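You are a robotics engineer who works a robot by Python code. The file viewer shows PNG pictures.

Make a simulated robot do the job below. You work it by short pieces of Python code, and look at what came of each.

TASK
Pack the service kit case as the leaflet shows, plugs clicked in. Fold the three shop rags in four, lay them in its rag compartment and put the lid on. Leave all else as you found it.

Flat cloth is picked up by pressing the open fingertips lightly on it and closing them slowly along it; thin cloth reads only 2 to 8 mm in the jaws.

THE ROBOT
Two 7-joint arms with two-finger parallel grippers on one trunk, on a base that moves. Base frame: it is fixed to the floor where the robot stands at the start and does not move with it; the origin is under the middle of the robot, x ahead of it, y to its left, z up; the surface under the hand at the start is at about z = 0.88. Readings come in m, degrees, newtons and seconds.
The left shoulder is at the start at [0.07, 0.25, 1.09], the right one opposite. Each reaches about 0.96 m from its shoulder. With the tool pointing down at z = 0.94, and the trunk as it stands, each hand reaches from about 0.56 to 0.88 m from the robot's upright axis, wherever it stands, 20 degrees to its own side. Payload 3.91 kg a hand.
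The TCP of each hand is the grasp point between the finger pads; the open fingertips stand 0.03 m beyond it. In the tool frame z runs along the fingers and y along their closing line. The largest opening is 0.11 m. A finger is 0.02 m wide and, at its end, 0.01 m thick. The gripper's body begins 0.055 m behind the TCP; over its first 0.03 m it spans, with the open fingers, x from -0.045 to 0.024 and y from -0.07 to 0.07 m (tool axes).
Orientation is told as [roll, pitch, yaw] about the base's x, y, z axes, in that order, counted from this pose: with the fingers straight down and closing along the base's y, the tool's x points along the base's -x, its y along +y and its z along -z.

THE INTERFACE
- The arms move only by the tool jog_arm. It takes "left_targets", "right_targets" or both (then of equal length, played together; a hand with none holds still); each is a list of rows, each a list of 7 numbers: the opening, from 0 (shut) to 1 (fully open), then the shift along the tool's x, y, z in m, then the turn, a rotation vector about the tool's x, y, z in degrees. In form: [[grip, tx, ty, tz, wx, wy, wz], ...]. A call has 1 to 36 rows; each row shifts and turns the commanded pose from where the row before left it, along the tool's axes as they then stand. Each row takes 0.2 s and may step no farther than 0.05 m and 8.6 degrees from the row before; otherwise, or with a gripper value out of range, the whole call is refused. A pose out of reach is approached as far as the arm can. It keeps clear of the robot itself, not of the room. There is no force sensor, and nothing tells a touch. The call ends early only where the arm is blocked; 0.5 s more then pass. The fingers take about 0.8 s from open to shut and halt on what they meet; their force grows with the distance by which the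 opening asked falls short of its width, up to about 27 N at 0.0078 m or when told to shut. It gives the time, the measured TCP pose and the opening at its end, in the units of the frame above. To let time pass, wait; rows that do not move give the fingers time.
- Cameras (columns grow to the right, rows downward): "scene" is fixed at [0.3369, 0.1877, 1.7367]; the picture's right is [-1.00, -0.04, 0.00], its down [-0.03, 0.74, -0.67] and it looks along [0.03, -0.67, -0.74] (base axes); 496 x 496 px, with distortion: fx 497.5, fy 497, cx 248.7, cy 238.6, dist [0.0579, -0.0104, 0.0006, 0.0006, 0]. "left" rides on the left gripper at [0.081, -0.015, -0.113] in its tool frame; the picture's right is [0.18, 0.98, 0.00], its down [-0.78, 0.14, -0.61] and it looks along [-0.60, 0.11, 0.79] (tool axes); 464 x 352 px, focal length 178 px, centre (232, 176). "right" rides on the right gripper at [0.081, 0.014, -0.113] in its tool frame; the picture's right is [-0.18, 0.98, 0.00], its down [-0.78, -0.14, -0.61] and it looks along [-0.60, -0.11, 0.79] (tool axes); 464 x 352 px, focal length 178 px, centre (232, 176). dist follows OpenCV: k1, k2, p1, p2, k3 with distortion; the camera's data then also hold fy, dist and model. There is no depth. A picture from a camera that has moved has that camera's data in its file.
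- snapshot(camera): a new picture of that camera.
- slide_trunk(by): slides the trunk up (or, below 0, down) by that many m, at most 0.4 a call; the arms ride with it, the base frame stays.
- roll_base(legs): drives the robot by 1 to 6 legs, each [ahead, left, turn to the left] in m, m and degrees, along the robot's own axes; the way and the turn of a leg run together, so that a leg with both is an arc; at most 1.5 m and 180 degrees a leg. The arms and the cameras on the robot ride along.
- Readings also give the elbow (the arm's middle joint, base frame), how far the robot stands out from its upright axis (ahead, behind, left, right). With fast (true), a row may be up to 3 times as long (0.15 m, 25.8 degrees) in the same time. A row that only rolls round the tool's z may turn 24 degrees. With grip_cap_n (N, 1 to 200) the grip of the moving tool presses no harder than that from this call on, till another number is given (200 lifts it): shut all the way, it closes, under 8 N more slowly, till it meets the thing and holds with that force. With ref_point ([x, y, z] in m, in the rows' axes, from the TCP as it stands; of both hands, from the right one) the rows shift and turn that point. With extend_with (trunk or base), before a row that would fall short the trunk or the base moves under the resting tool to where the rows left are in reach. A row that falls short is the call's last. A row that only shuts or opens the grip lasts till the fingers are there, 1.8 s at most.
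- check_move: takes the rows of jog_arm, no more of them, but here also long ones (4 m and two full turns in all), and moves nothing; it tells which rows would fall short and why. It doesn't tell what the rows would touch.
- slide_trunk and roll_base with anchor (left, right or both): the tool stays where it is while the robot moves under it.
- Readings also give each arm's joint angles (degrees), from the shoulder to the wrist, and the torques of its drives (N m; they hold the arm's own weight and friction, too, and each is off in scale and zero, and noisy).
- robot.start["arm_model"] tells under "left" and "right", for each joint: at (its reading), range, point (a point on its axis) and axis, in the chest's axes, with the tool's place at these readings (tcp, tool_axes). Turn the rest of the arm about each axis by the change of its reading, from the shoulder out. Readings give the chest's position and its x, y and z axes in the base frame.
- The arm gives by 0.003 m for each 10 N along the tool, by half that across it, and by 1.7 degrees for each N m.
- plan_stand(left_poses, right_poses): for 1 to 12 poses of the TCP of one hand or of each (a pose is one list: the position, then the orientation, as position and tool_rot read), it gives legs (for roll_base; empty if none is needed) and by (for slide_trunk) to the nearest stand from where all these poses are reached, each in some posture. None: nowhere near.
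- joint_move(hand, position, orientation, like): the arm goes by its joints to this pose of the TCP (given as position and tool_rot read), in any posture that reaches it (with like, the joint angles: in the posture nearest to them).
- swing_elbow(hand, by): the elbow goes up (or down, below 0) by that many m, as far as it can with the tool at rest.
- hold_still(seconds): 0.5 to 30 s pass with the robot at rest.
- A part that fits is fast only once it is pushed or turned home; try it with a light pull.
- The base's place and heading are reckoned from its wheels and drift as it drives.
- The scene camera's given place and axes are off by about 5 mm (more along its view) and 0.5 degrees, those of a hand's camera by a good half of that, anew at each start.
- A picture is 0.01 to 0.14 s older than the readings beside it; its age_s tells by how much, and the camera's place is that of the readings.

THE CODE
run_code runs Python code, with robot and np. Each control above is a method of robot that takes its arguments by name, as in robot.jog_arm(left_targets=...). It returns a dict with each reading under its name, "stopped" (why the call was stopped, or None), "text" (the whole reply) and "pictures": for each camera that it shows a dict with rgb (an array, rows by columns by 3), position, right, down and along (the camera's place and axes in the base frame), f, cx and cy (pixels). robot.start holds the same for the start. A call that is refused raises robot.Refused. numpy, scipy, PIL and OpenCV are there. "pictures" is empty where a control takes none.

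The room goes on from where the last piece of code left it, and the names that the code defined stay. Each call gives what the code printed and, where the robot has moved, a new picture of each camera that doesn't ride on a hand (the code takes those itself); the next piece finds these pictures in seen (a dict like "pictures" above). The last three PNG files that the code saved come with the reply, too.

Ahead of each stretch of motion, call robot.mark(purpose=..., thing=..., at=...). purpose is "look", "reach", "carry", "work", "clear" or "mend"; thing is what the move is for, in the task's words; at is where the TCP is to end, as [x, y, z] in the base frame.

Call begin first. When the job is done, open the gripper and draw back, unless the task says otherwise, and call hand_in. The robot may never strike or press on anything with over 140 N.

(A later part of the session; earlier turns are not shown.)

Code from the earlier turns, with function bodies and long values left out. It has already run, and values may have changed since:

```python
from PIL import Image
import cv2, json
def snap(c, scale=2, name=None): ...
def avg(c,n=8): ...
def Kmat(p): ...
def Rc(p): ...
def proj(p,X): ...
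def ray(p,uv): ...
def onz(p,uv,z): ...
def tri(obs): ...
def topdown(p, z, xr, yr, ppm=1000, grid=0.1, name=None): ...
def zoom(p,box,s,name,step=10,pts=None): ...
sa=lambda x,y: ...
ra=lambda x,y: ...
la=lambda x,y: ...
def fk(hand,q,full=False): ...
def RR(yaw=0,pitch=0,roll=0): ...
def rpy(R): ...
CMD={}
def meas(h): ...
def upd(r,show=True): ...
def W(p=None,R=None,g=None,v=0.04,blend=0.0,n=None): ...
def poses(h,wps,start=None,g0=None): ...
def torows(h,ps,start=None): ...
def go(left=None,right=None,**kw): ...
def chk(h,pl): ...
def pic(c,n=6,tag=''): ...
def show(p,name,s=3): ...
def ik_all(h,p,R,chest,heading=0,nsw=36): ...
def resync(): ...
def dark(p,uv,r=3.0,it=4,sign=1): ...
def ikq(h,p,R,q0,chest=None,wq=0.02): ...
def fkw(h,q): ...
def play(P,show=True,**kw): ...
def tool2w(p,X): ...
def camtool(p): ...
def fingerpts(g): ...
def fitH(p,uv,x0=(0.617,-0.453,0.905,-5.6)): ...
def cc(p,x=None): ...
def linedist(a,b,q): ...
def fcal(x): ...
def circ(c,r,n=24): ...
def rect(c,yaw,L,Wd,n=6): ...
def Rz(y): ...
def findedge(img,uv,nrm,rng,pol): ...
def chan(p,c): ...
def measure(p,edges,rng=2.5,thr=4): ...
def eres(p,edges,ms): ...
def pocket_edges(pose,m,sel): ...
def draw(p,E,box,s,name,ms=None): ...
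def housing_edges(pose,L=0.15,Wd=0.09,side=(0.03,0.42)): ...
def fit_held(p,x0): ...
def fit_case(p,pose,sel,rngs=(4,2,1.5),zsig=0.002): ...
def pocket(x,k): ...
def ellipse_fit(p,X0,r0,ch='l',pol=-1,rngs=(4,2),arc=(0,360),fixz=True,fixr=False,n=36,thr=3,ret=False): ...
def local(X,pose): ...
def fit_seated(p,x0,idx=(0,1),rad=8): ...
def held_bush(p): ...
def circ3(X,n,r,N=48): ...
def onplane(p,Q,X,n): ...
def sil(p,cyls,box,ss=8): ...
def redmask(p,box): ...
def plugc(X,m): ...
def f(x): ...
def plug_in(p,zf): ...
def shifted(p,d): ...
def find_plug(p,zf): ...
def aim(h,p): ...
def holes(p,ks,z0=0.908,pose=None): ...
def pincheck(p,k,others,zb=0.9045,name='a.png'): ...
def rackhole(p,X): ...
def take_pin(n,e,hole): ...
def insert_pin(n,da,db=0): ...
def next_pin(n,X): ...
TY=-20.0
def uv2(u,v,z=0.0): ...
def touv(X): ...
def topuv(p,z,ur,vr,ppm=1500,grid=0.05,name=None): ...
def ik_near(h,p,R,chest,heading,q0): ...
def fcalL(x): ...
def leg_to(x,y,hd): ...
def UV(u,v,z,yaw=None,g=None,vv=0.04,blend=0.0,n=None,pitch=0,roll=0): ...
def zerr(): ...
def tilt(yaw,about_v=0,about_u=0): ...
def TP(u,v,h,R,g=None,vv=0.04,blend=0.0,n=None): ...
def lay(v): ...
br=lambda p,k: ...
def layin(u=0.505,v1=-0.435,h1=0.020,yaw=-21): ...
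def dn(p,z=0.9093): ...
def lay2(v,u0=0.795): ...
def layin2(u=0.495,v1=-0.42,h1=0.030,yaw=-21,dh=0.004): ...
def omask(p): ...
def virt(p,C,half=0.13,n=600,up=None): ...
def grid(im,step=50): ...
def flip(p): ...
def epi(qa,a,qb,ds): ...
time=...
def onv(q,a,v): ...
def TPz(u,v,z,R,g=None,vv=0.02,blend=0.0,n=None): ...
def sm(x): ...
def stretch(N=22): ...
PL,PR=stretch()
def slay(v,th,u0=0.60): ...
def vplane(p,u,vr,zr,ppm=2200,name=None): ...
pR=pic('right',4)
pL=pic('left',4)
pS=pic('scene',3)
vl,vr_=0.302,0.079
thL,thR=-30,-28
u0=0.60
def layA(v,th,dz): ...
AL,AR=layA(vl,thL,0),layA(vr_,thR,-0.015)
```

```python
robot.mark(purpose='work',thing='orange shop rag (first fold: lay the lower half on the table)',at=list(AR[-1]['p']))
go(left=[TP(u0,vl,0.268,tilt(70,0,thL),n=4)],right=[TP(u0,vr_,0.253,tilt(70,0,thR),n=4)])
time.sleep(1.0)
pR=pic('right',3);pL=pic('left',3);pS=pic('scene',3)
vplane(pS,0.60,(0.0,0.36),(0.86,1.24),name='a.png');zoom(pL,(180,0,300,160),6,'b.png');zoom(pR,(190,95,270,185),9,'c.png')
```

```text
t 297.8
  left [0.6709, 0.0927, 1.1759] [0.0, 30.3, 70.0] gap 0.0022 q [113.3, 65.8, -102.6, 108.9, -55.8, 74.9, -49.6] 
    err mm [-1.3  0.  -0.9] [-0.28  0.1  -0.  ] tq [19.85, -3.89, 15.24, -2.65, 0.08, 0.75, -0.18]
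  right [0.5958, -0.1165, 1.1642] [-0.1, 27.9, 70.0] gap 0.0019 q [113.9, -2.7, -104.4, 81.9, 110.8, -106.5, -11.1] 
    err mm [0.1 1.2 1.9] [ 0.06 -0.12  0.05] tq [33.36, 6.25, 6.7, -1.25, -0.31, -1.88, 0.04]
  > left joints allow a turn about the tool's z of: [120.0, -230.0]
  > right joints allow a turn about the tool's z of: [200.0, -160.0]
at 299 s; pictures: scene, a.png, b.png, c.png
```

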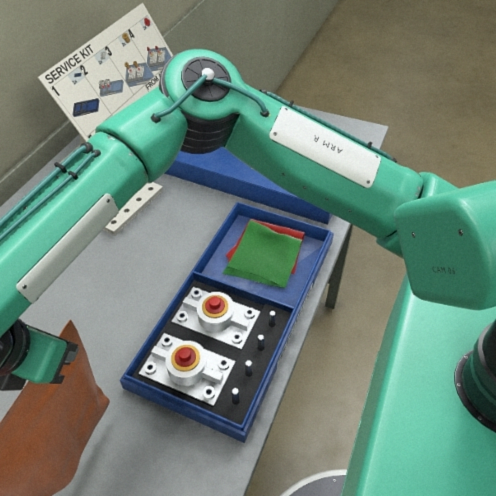

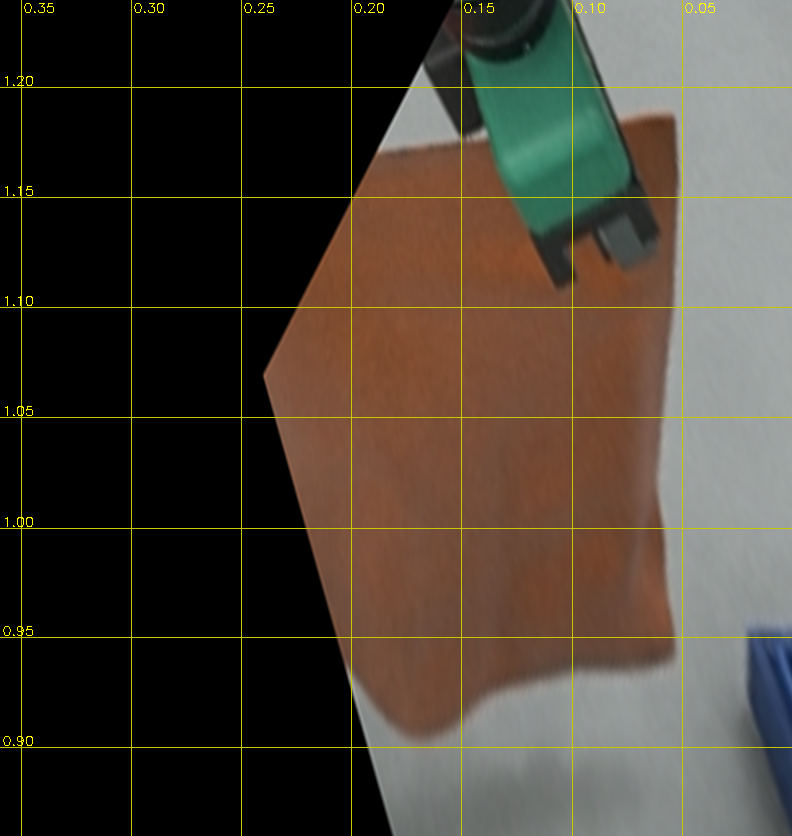

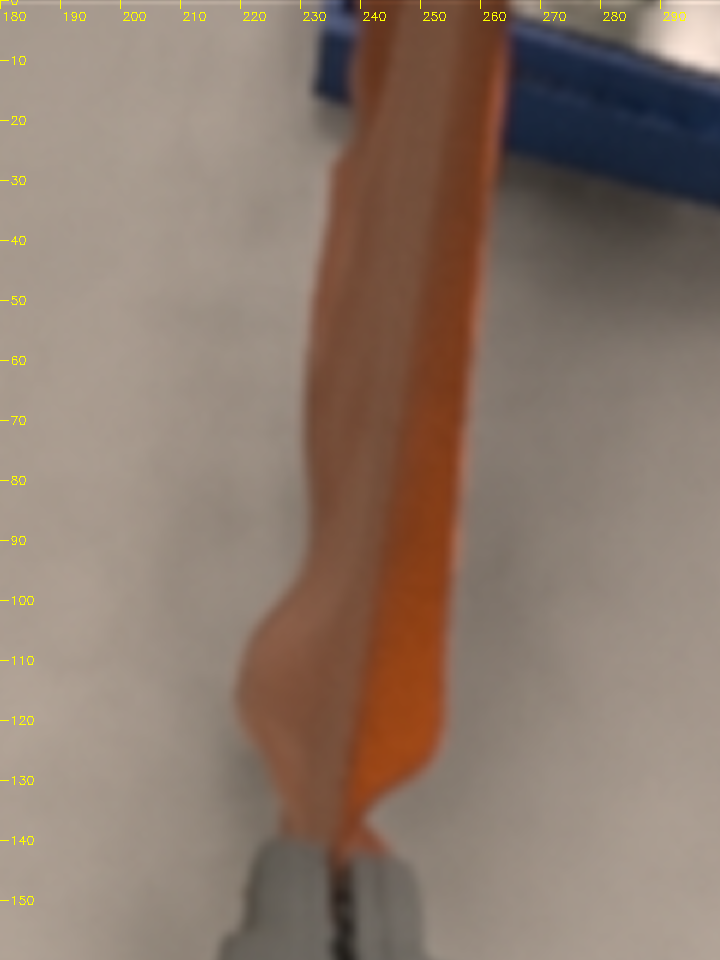

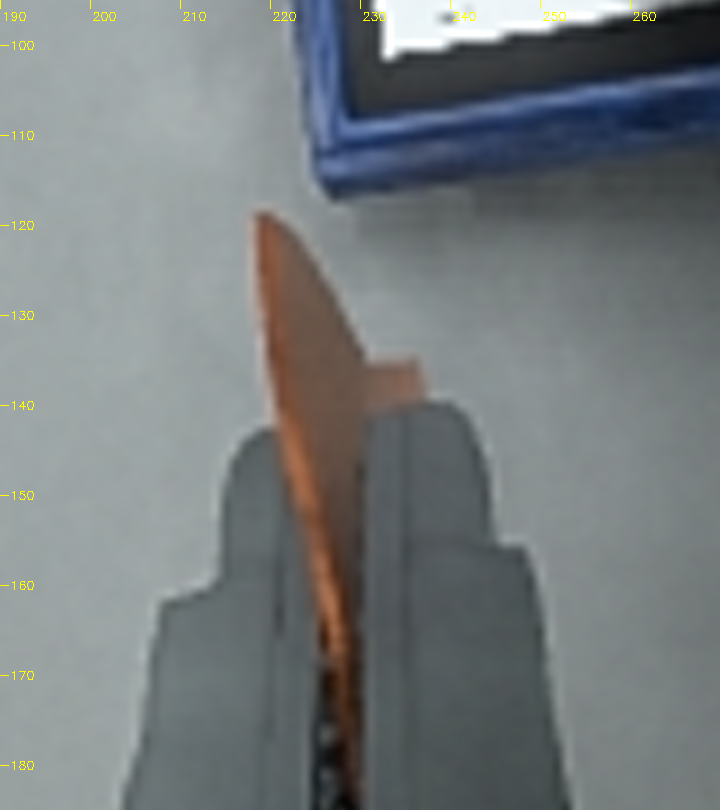

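```python
go(left=AL[1:],right=AR[1:])
pR=pic('right',4);pL=pic('left',4);pS=pic('scene',3)
topuv(cc(pR),0.884,(0.52,0.87),(-0.04,0.40),2200,0.05,'a.png');topuv(cc(pL),0.884,(0.52,0.87),(-0.04,0.40),2200,0.05,'b.png');topuv(pS,0.884,(0.52,0.87),(-0.04,0.40),2200,0.05,'c.png')
```

```text
t 302.5
  left [0.831, 0.033, 1.0064] [6.1, 30.4, 70.0] gap 0.0022 q [92.4, 42.8, -104.8, 68.8, -52.2, 73.2, -74.5] 
    err mm [-2.  -1.1 -0.2] [-0.35  0.22 -0.05] tq [30.03, 1.91, 13.88, -1.65, -0.17, 0.78, -0.37]
  right [0.7579, -0.1746, 0.993] [6.1, 28.1, 70.0] gap 0.0019 q [90.5, -20.8, -119.7, 25.5, 101.6, -101.7, -45.1] 
    err mm [1.5 1.7 0.9] [-0.06  0.12 -0.05] tq [40.77, 3.4, 2.76, -2.17, -1.15, -1.27, -0.07]
  > left joints allow a turn about the tool's z of: [100.0, -260.0]
  > right joints allow a turn about the tool's z of: [220.0, -120.0]
at 303 s; pictures: scene, a.png, b.png, c.png
```

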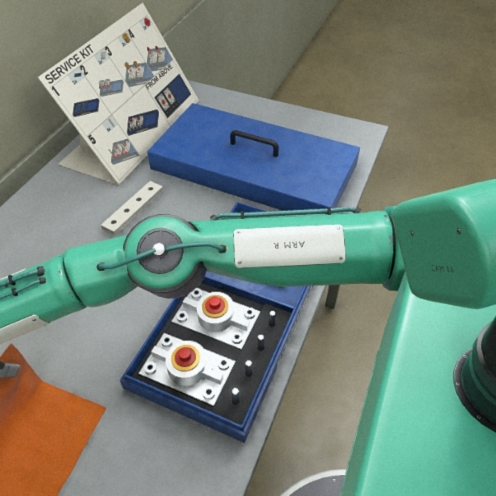

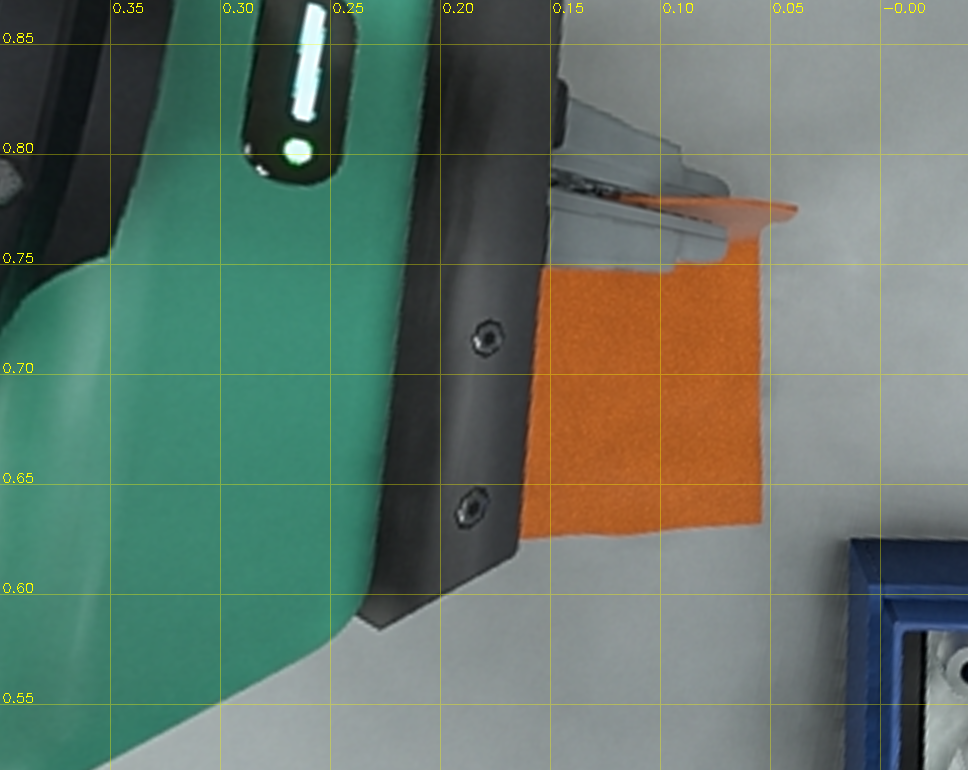

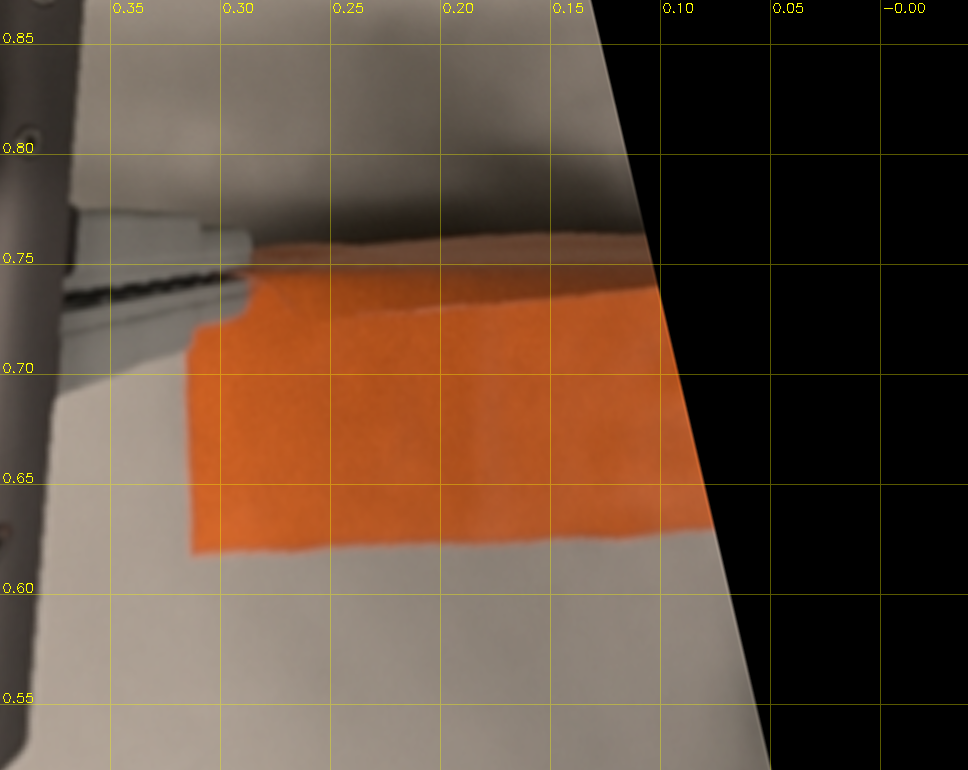

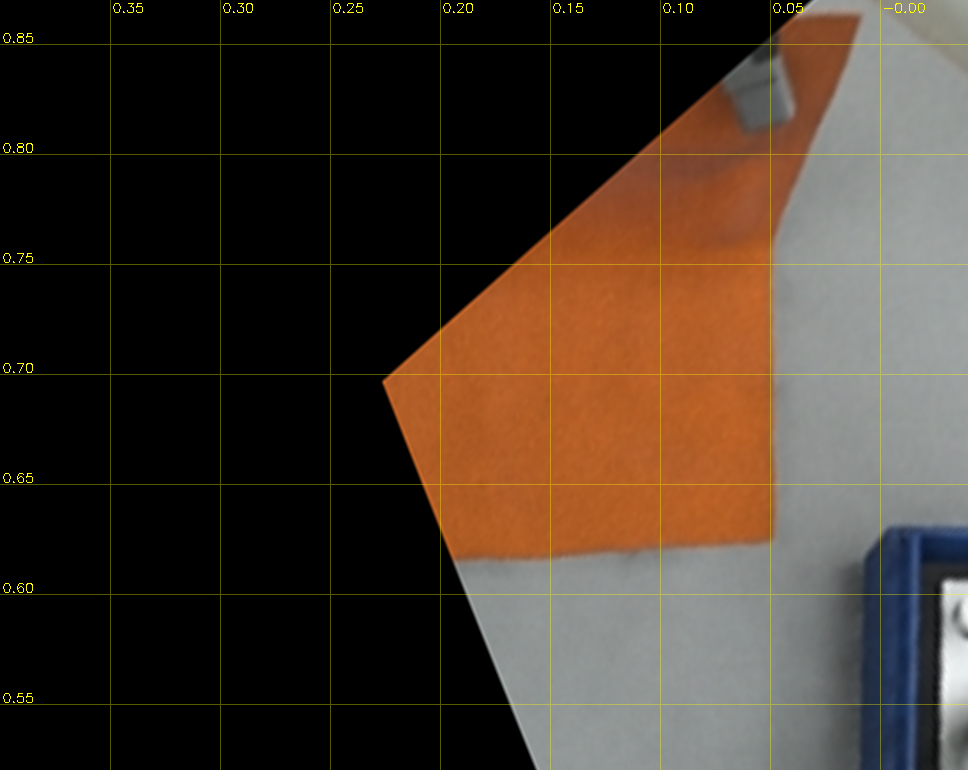

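```python
BL=[TP(0.715,0.300,0.096,tilt(70,-10,thL),n=3.3,blend=0.02),TP(0.668,0.298,0.058,tilt(70,-22,thL),n=3.6,blend=0.015),TP(0.650,0.297,0.020,tilt(70,-28,thL),n=3)]
BR=[TP(0.730,0.078,0.080,tilt(70,-10,thR),n=3.3,blend=0.02),TP(0.695,0.0765,0.050,tilt(70,-22,thR),n=3.6,blend=0.015),TP(0.681,0.076,0.020,tilt(70,-28,thR),n=3)]
robot.mark(purpose='work',thing='orange shop rag (first fold: corners onto corners)',at=list(BR[-1]['p']))
go(left=BL,right=BR)
pR=pic('right',4);pL=pic('left',4);pS=pic('scene',3)
show(pR,'a.png',2);show(pL,'b.png',2);topuv(cc(pL),0.884,(0.52,0.87),(-0.04,0.40),2200,0.05,'c.png')
```

```text
t 305.2
  left [0.7021, 0.0715, 0.9256] [-27.7, 30.7, 70.0] gap 0.0022 q [89.3, 65.9, -116.2, 115.3, -114.4, 26.4, -21.5] 
    err mm [-1.6 -2.5 -0.1] [-0.57  0.48 -0.15] tq [18.96, 1.85, 12.85, 0.71, -0.08, 0.82, -0.35]
  right [0.6568, -0.1446, 0.927] [-27.8, 28.1, 69.9] gap 0.0019 q [97.6, -7.8, -124.1, 84.5, 72.9, -83.5, 0.1] 
    err mm [-0.1  0.4  0.8] [-0.03  0.2  -0.19] tq [35.58, 4.02, 5.48, -1.2, -0.43, -1.85, 0.08]
  > left joints allow a turn about the tool's z of: [170.0, -200.0]
  > right joints allow a turn about the tool's z of: [200.0, -170.0]
at 305 s; pictures: scene, a.png, b.png, c.png
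```

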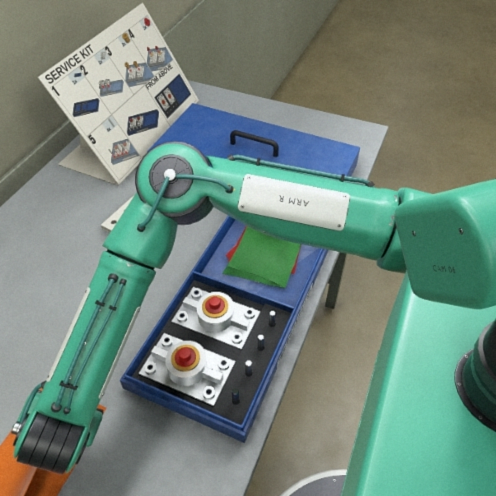

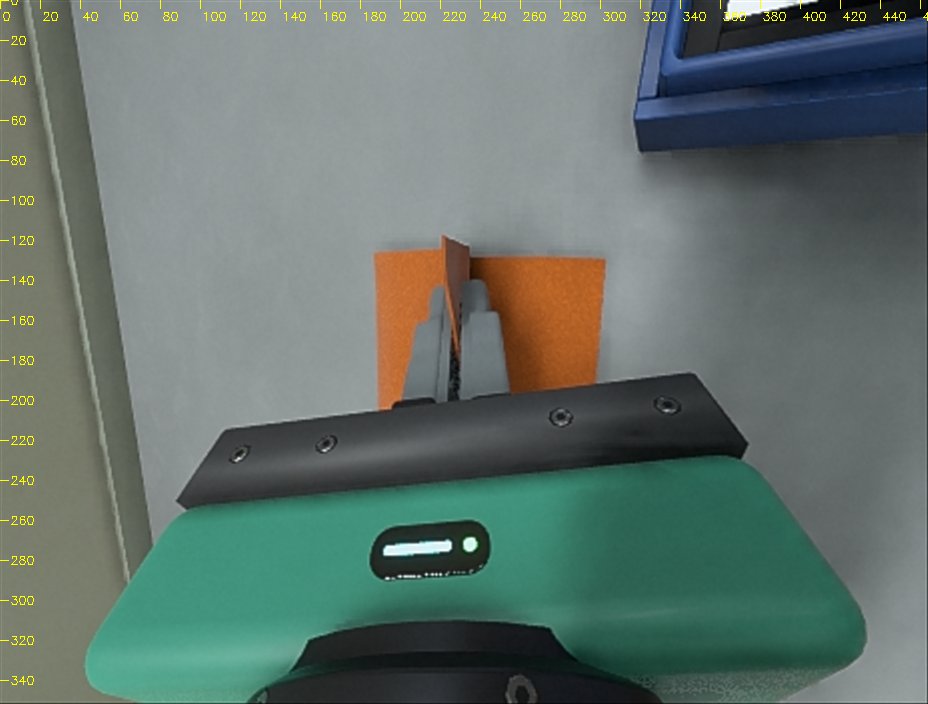

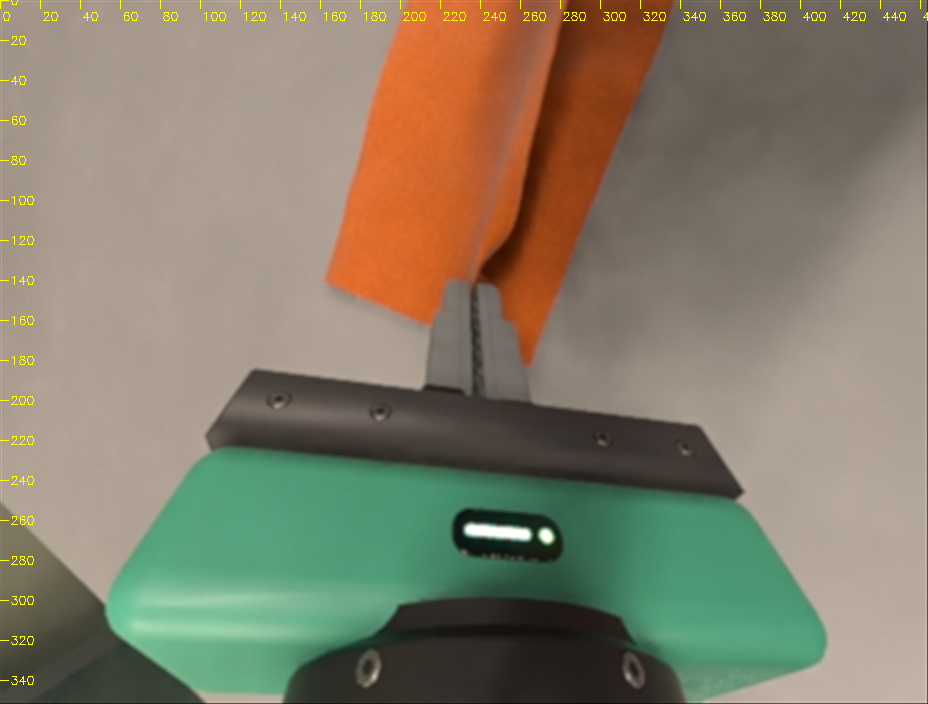

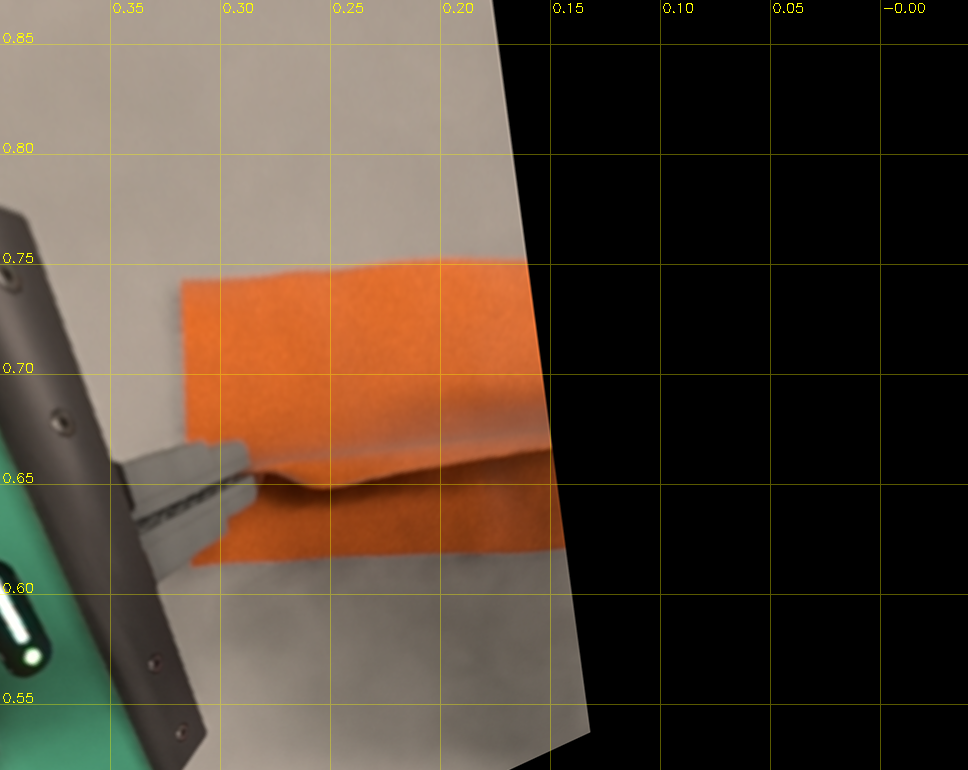

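```python
robot.mark(purpose='clear',thing='orange shop rag',at=list(uv2(0.688,0.19,1.0)))
pr,Rr=CMD['right'];pl,Rl=CMD['left']
du=uv2(-1,0,0)
go(left=[W(pl-0.004*Rl[:,2],g=0.18,n=2)],right=[W(pr-0.004*Rr[:,2],g=0.18,n=2)],show=False)
robot.mark(purpose='reach',thing='orange shop rag (middle, for the second fold)',at=list(uv2(0.688,0.19,0.9125)))
PR=poses('right',[W(pr-0.055*Rr[:,2]+0.018*du,Rr,0.18,0.018,0.02),UV(0.685,0.19,1.0,-20,g=0.46,vv=0.03)])
PL=poses('left',[W(pl-0.06*Rl[:,2]+0.012*du,Rl,0.18,0.02,0.02),UV(0.58,0.44,1.08,70,g=0.46,vv=0.03)])
play({'left':PL,'right':PR})
pR=pic('right');pS=pic('scene')
topuv(cc(pR),0.885,(0.55,0.9),(-0.02,0.38),2200,0.05,'a.png');show(pR,'b.png',2)
```

```text
t 310.4
  left [0.6948, 0.2149, 1.0797] [0.2, 0.0, 70.0] gap 0.0505 q [114.6, 70.9, -113.9, 112.7, -83.1, 86.5, -50.1] 
    err mm [-0.7 -0.2 -0.3] [ 0.07  0.19 -0.  ] tq [17.75, -6.24, 15.37, -0.12, 0.27, 0.61, -0.23]
  right [0.7088, -0.056, 1.0003] [0.0, 0.3, -20.3] gap 0.0502 q [91.4, -6.2, -99.9, 64.2, 95.8, -81.5, 70.2] 
    err mm [ 0.1 -0.3  0.3] [ 0.1   0.28 -0.3 ] tq [36.63, 0.97, 7.32, 0.41, -0.08, -0.03, -0.01]
  > left joints allow a turn about the tool's z of: [120.0, -220.0]
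  > right joints allow a turn about the tool's z of: [100.0, -240.0]
at 310 s; pictures: scene, a.png, b.png
```

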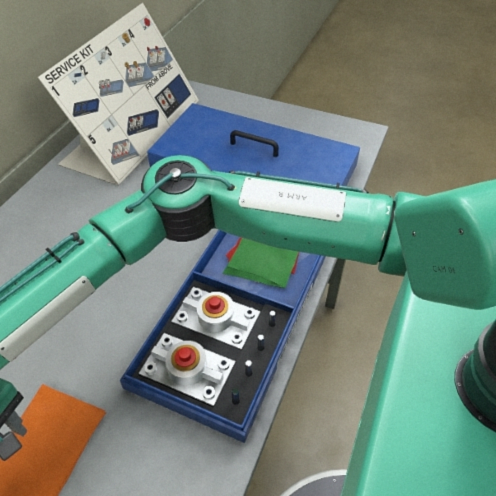

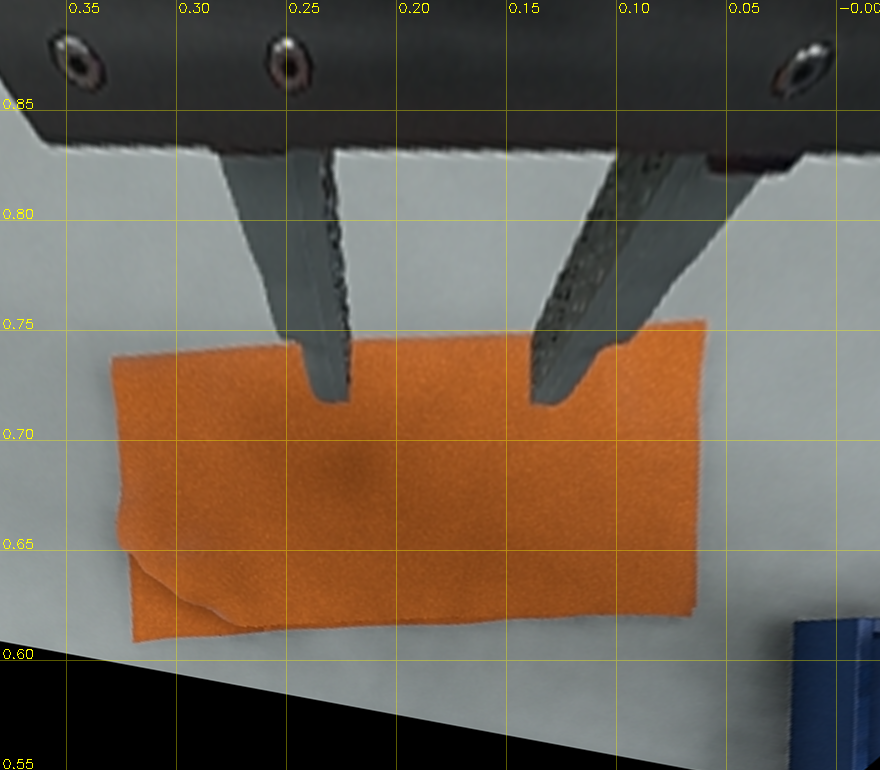

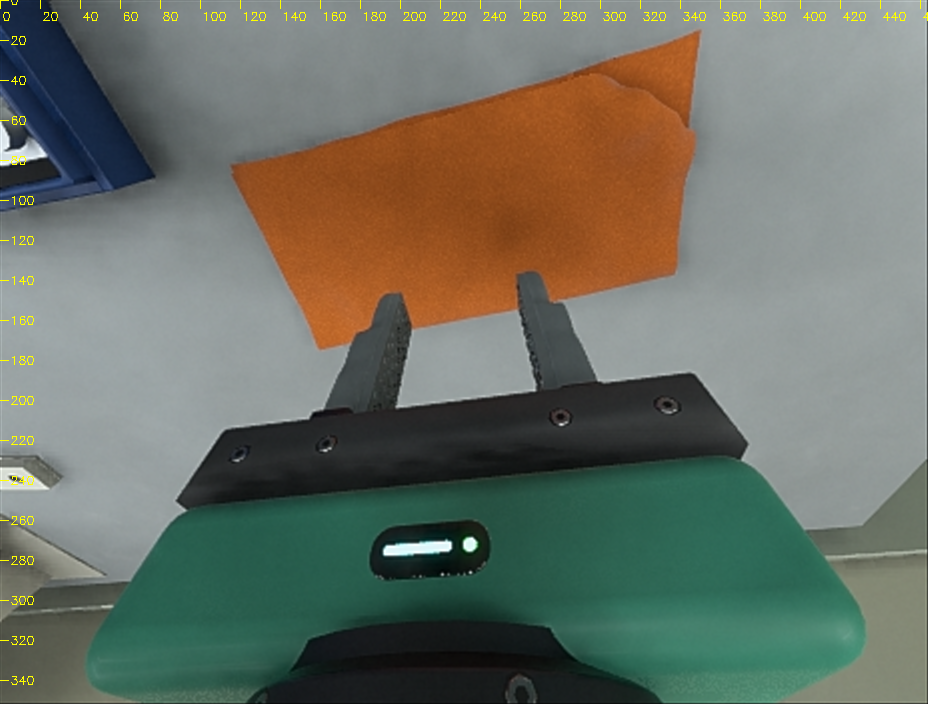

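```python
RO8=pR
p=aim('right',uv2(0.681,0.196,0.91))
go(right=[W([p[0],p[1],0.926],RR(-18),None,0.025,0.005),W([p[0],p[1],0.9103],None,None,0.007)])
print(touv(meas('right')[0]).round(4),zerr())
robot.mark(purpose='work',thing='orange shop rag (pinch for the second fold)',at=list(meas('right')[0]))
go(right=[W(g=0.0,n=8),W(n=1)])
pR=pic('right',4)
topuv(cc(pR),0.885,(0.55,0.9),(-0.02,0.38),2200,0.05,'a.png');show(pR,'b.png',2)
```

```text
t 311.9
  right [0.7068, -0.049, 0.9126] [0.0, 0.1, -18.5] gap 0.0502 q [84.5, -8.5, -104.2, 60.3, 91.8, -75.6, 67.9] 
    err mm [-0.  -0.5  2.3] [ 0.03  0.09 -0.5 ] tq [34.07, -1.15, 6.51, 0.85, 0.1, 0.0, -0.02]
  > right joints allow a turn about the tool's z of: [100.0, -230.0]
[0.6809 0.1957 0.9126] {'left': -0.1, 'right': 2.3}
t 315.4
  right [0.7071, -0.049, 0.9126] [-0.2, 0.0, -18.0] gap 0.0034 q [84.4, -8.6, -104.1, 60.2, 91.6, -75.8, 67.4] 
    err mm [ 0.3 -0.5  2.3] [-0.19  0.06 -0.  ] tq [32.84, -2.15, 6.05, 1.01, 0.21, -0.12, 0.02]
  > right joints allow a turn about the tool's z of: [100.0, -230.0]
at 315 s; pictures: scene, a.png, b.png
```

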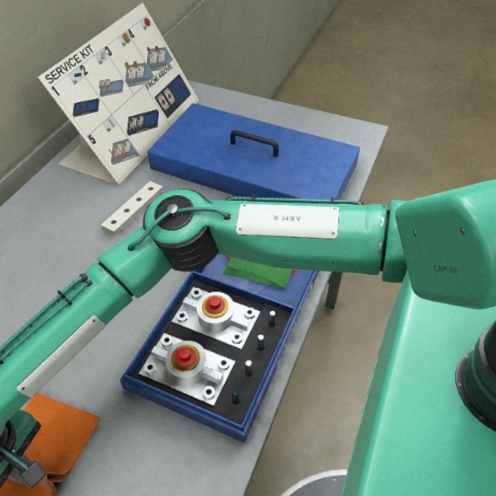

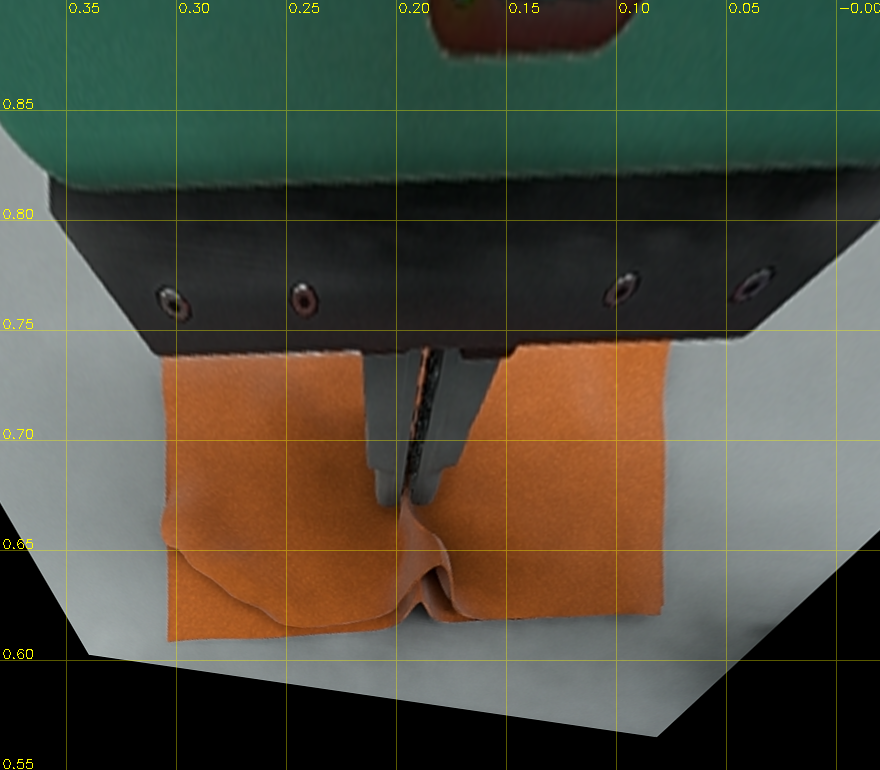

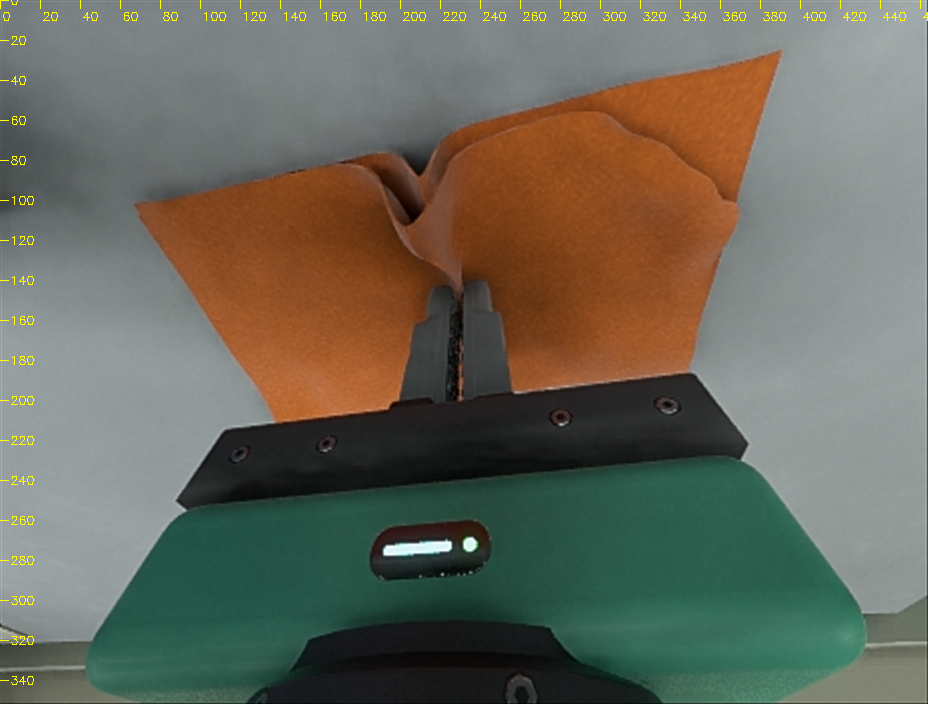

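```python
robot.mark(purpose='work',thing='orange shop rag (second fold: lift by its middle)',at=list(uv2(0.62,0.07,1.12)))
go(right=[UV(0.681,0.196,0.96,-18,vv=0.014,blend=0.01),UV(0.678,0.192,1.05,-18,vv=0.02,blend=0.03),UV(0.62,0.07,1.12,-20,vv=0.03)])
time.sleep(0.8)
pR=pic('right',4);pS=pic('scene',4)
zoom(pR,(150,20,310,180),6,'a.png');zoom(pS,(0,290,160,470),6,'c.png')
```

```text
t 318.7
  right [0.6063, -0.1471, 1.1209] [0.1, 0.2, -19.9] gap 0.0034 q [102.4, 14.2, -94.1, 93.7, 101.9, -88.1, 78.8] 
    err mm [-0.3 -0.8  0.9] [0.16 0.15 0.1 ] tq [34.61, 0.63, 8.17, -0.47, 0.05, -0.28, -0.01]
  > right joints allow a turn about the tool's z of: [120.0, -250.0]
at 320 s; pictures: scene, a.png, c.png
```

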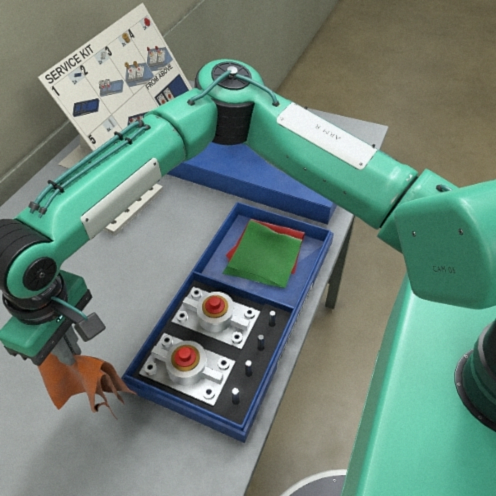

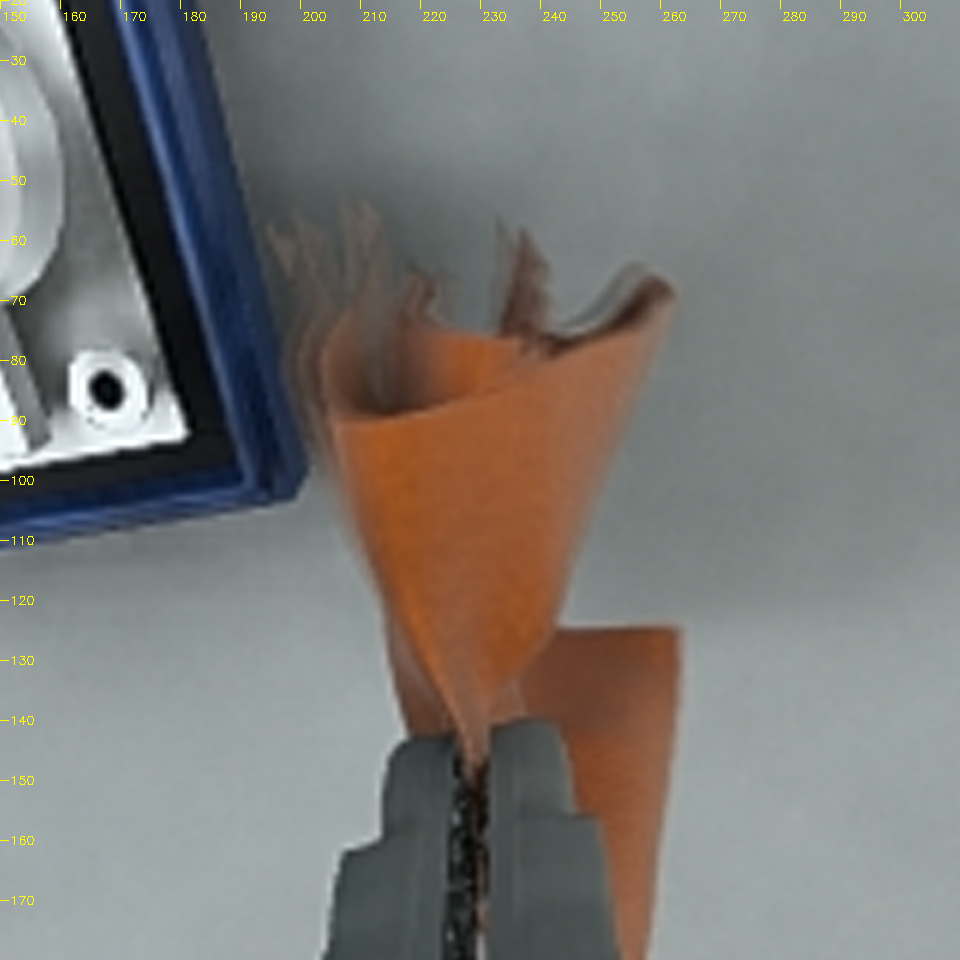

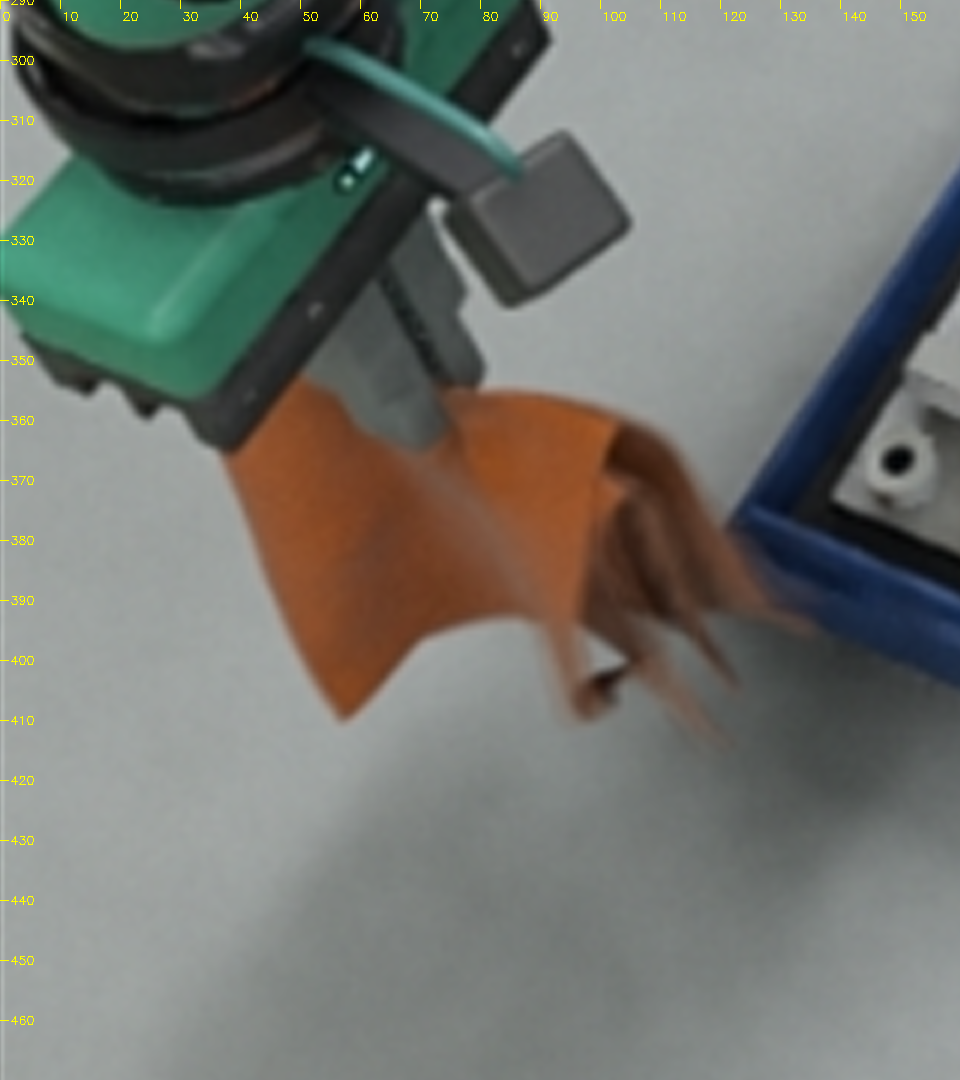

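```python
time.sleep(1.5)
pR=pic('right',3);pS=pic('scene',3)
zoom(pR,(170,40,290,150),8,'a.png');zoom(pS,(30,340,150,430),8,'c.png')
```

```text
at 322 s; pictures: a.png, c.png
```

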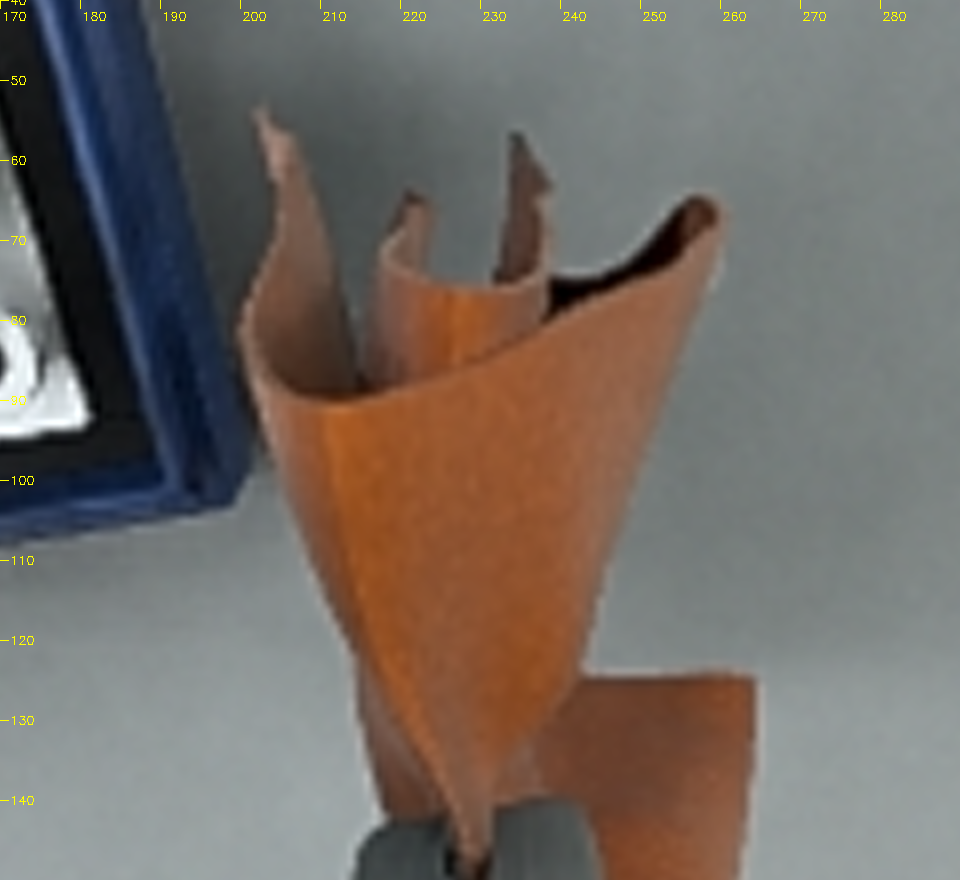

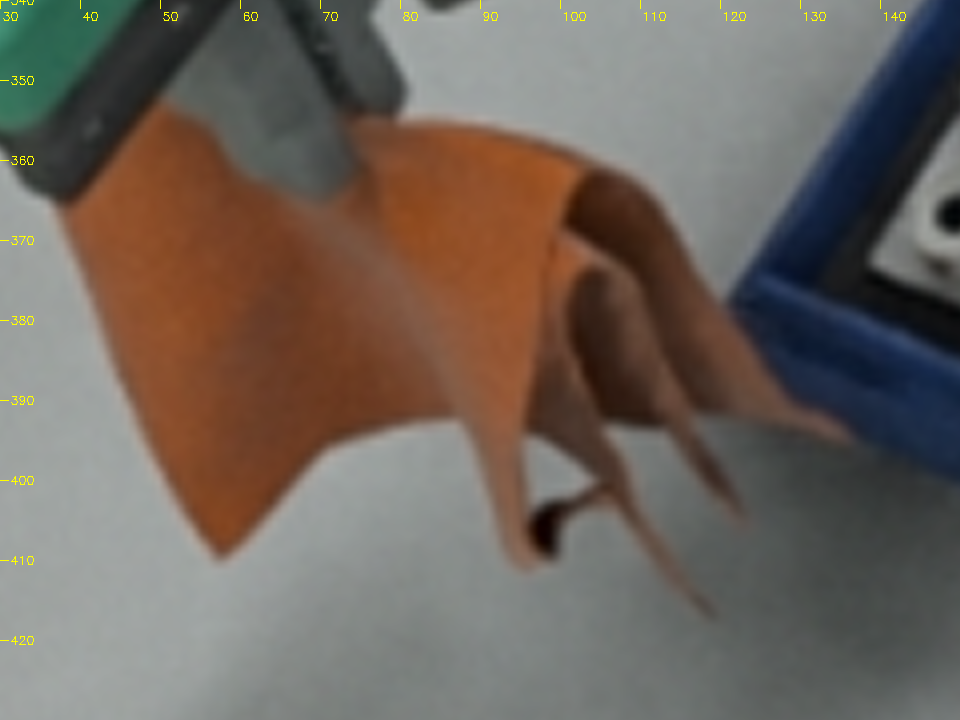

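```python
robot.mark(purpose='mend',thing='orange shop rag (shake a tucked corner free)',at=list(uv2(0.61,0.05,1.12)))
Rn=CMD['right'][1]
play({'right':[(uv2(0.62,0.028,1.125),Rn,0.0),(uv2(0.62,0.072,1.12),Rn,0.0),(uv2(0.615,0.028,1.125),Rn,0.0),(uv2(0.61,0.05,1.12),Rn,0.0)]})
time.sleep(1.5)
pR=pic('right',2);pS=pic('scene',2)
zoom(pR,(170,40,290,150),8,'a.png');zoom(pS,(40,320,170,430),8,'c.png')
```

```text
t 323.0
  right [0.5915, -0.16, 1.1203] [-0.1, 0.3, -19.8] gap 0.0034 q [102.6, 17.1, -94.1, 97.4, 101.9, -88.1, 79.6] 
    err mm [1.2 1.6 0.3] [0.01 0.32 0.2 ] tq [35.65, 2.59, 9.56, -0.04, -0.01, -0.13, 0.0]
  > right joints allow a turn about the tool's z of: [120.0, -250.0]
at 325 s; pictures: scene, a.png, c.png
```

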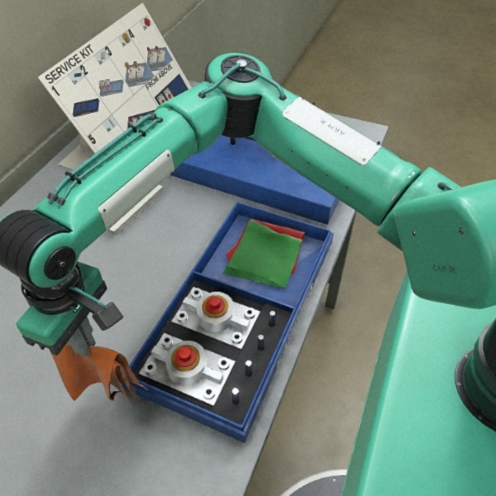

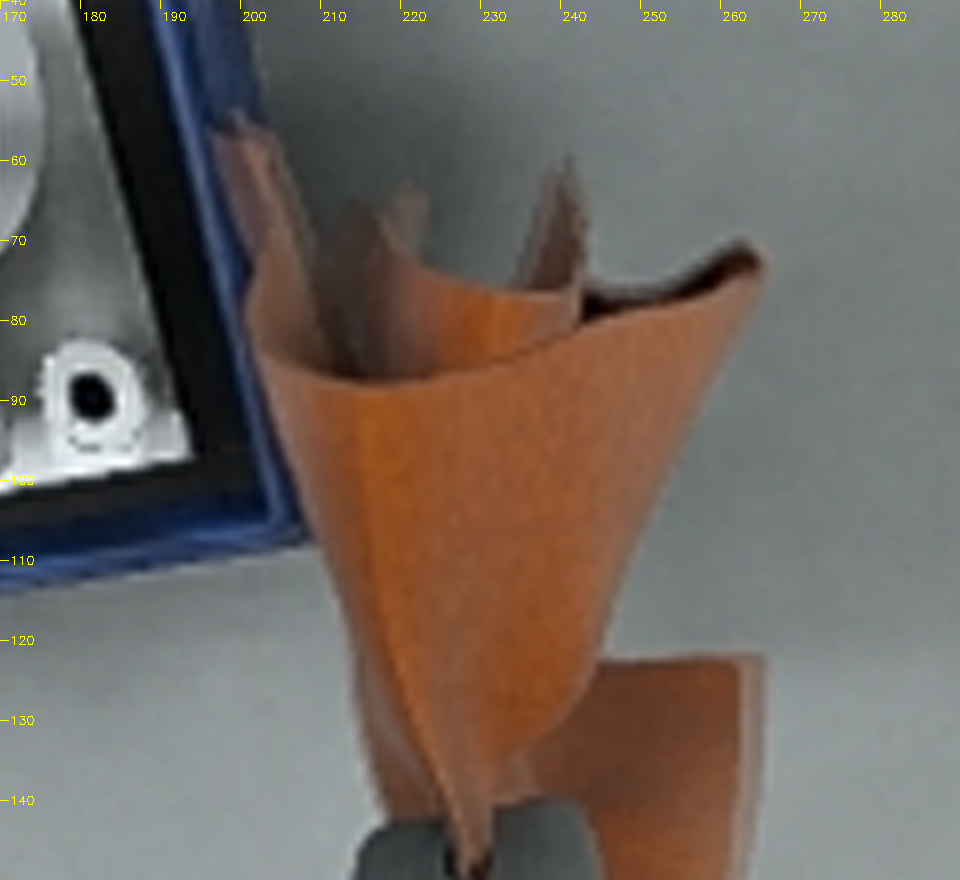

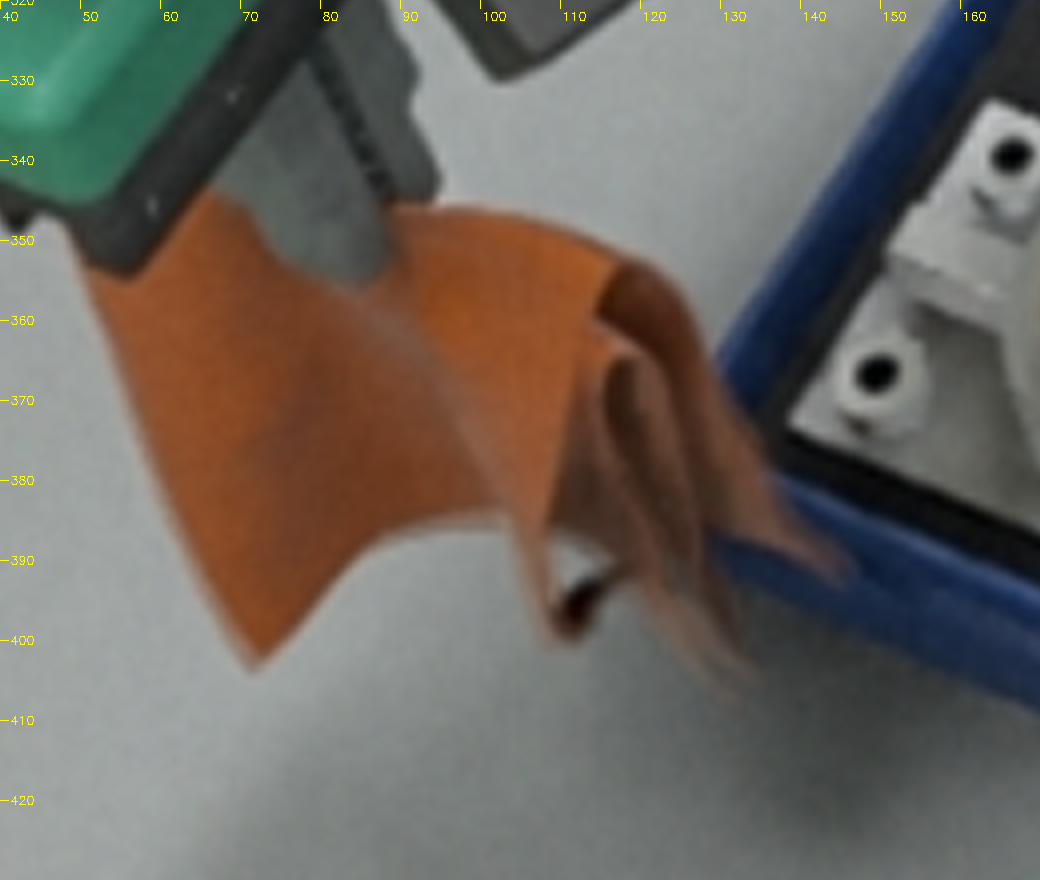

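```python
wp=layin2(0.496,-0.412,0.034,dh=0.006);wp[2]['blend']=0.012
robot.mark(purpose='carry',thing='orange shop rag to the rag compartment',at=list(wp[-1]['p']))
r=chk('right',[(w['p'],w['R']) for w in wp])
if 'every row' in r['text']:
    go(right=wp)
    pR=pic('right');pS=pic('scene')
    show(pR,'a.png',2);zoom(pS,(160,130,380,350),4.5,'c.png');topuv(cc(pR),0.90,(0.36,0.62),(-0.48,-0.23),3500,0.02,'b.png')
```

```text
every row is in reach
t 331.0
  right [0.3204, -0.5667, 0.9438] [22.1, 0.7, -21.2] gap 0.0034 q [78.8, 90.2, -97.2, 112.0, 105.3, -65.8, 16.3] 
    err mm [-0.9  0.7 -0.8] [ 0.21  0.27 -0.27] tq [12.68, 4.47, 8.67, 1.99, 0.44, -0.13, 0.01]
  > right joints allow a turn about the tool's z of: [150.0, -180.0]
at 331 s; pictures: scene, a.png, c.png, b.png
```

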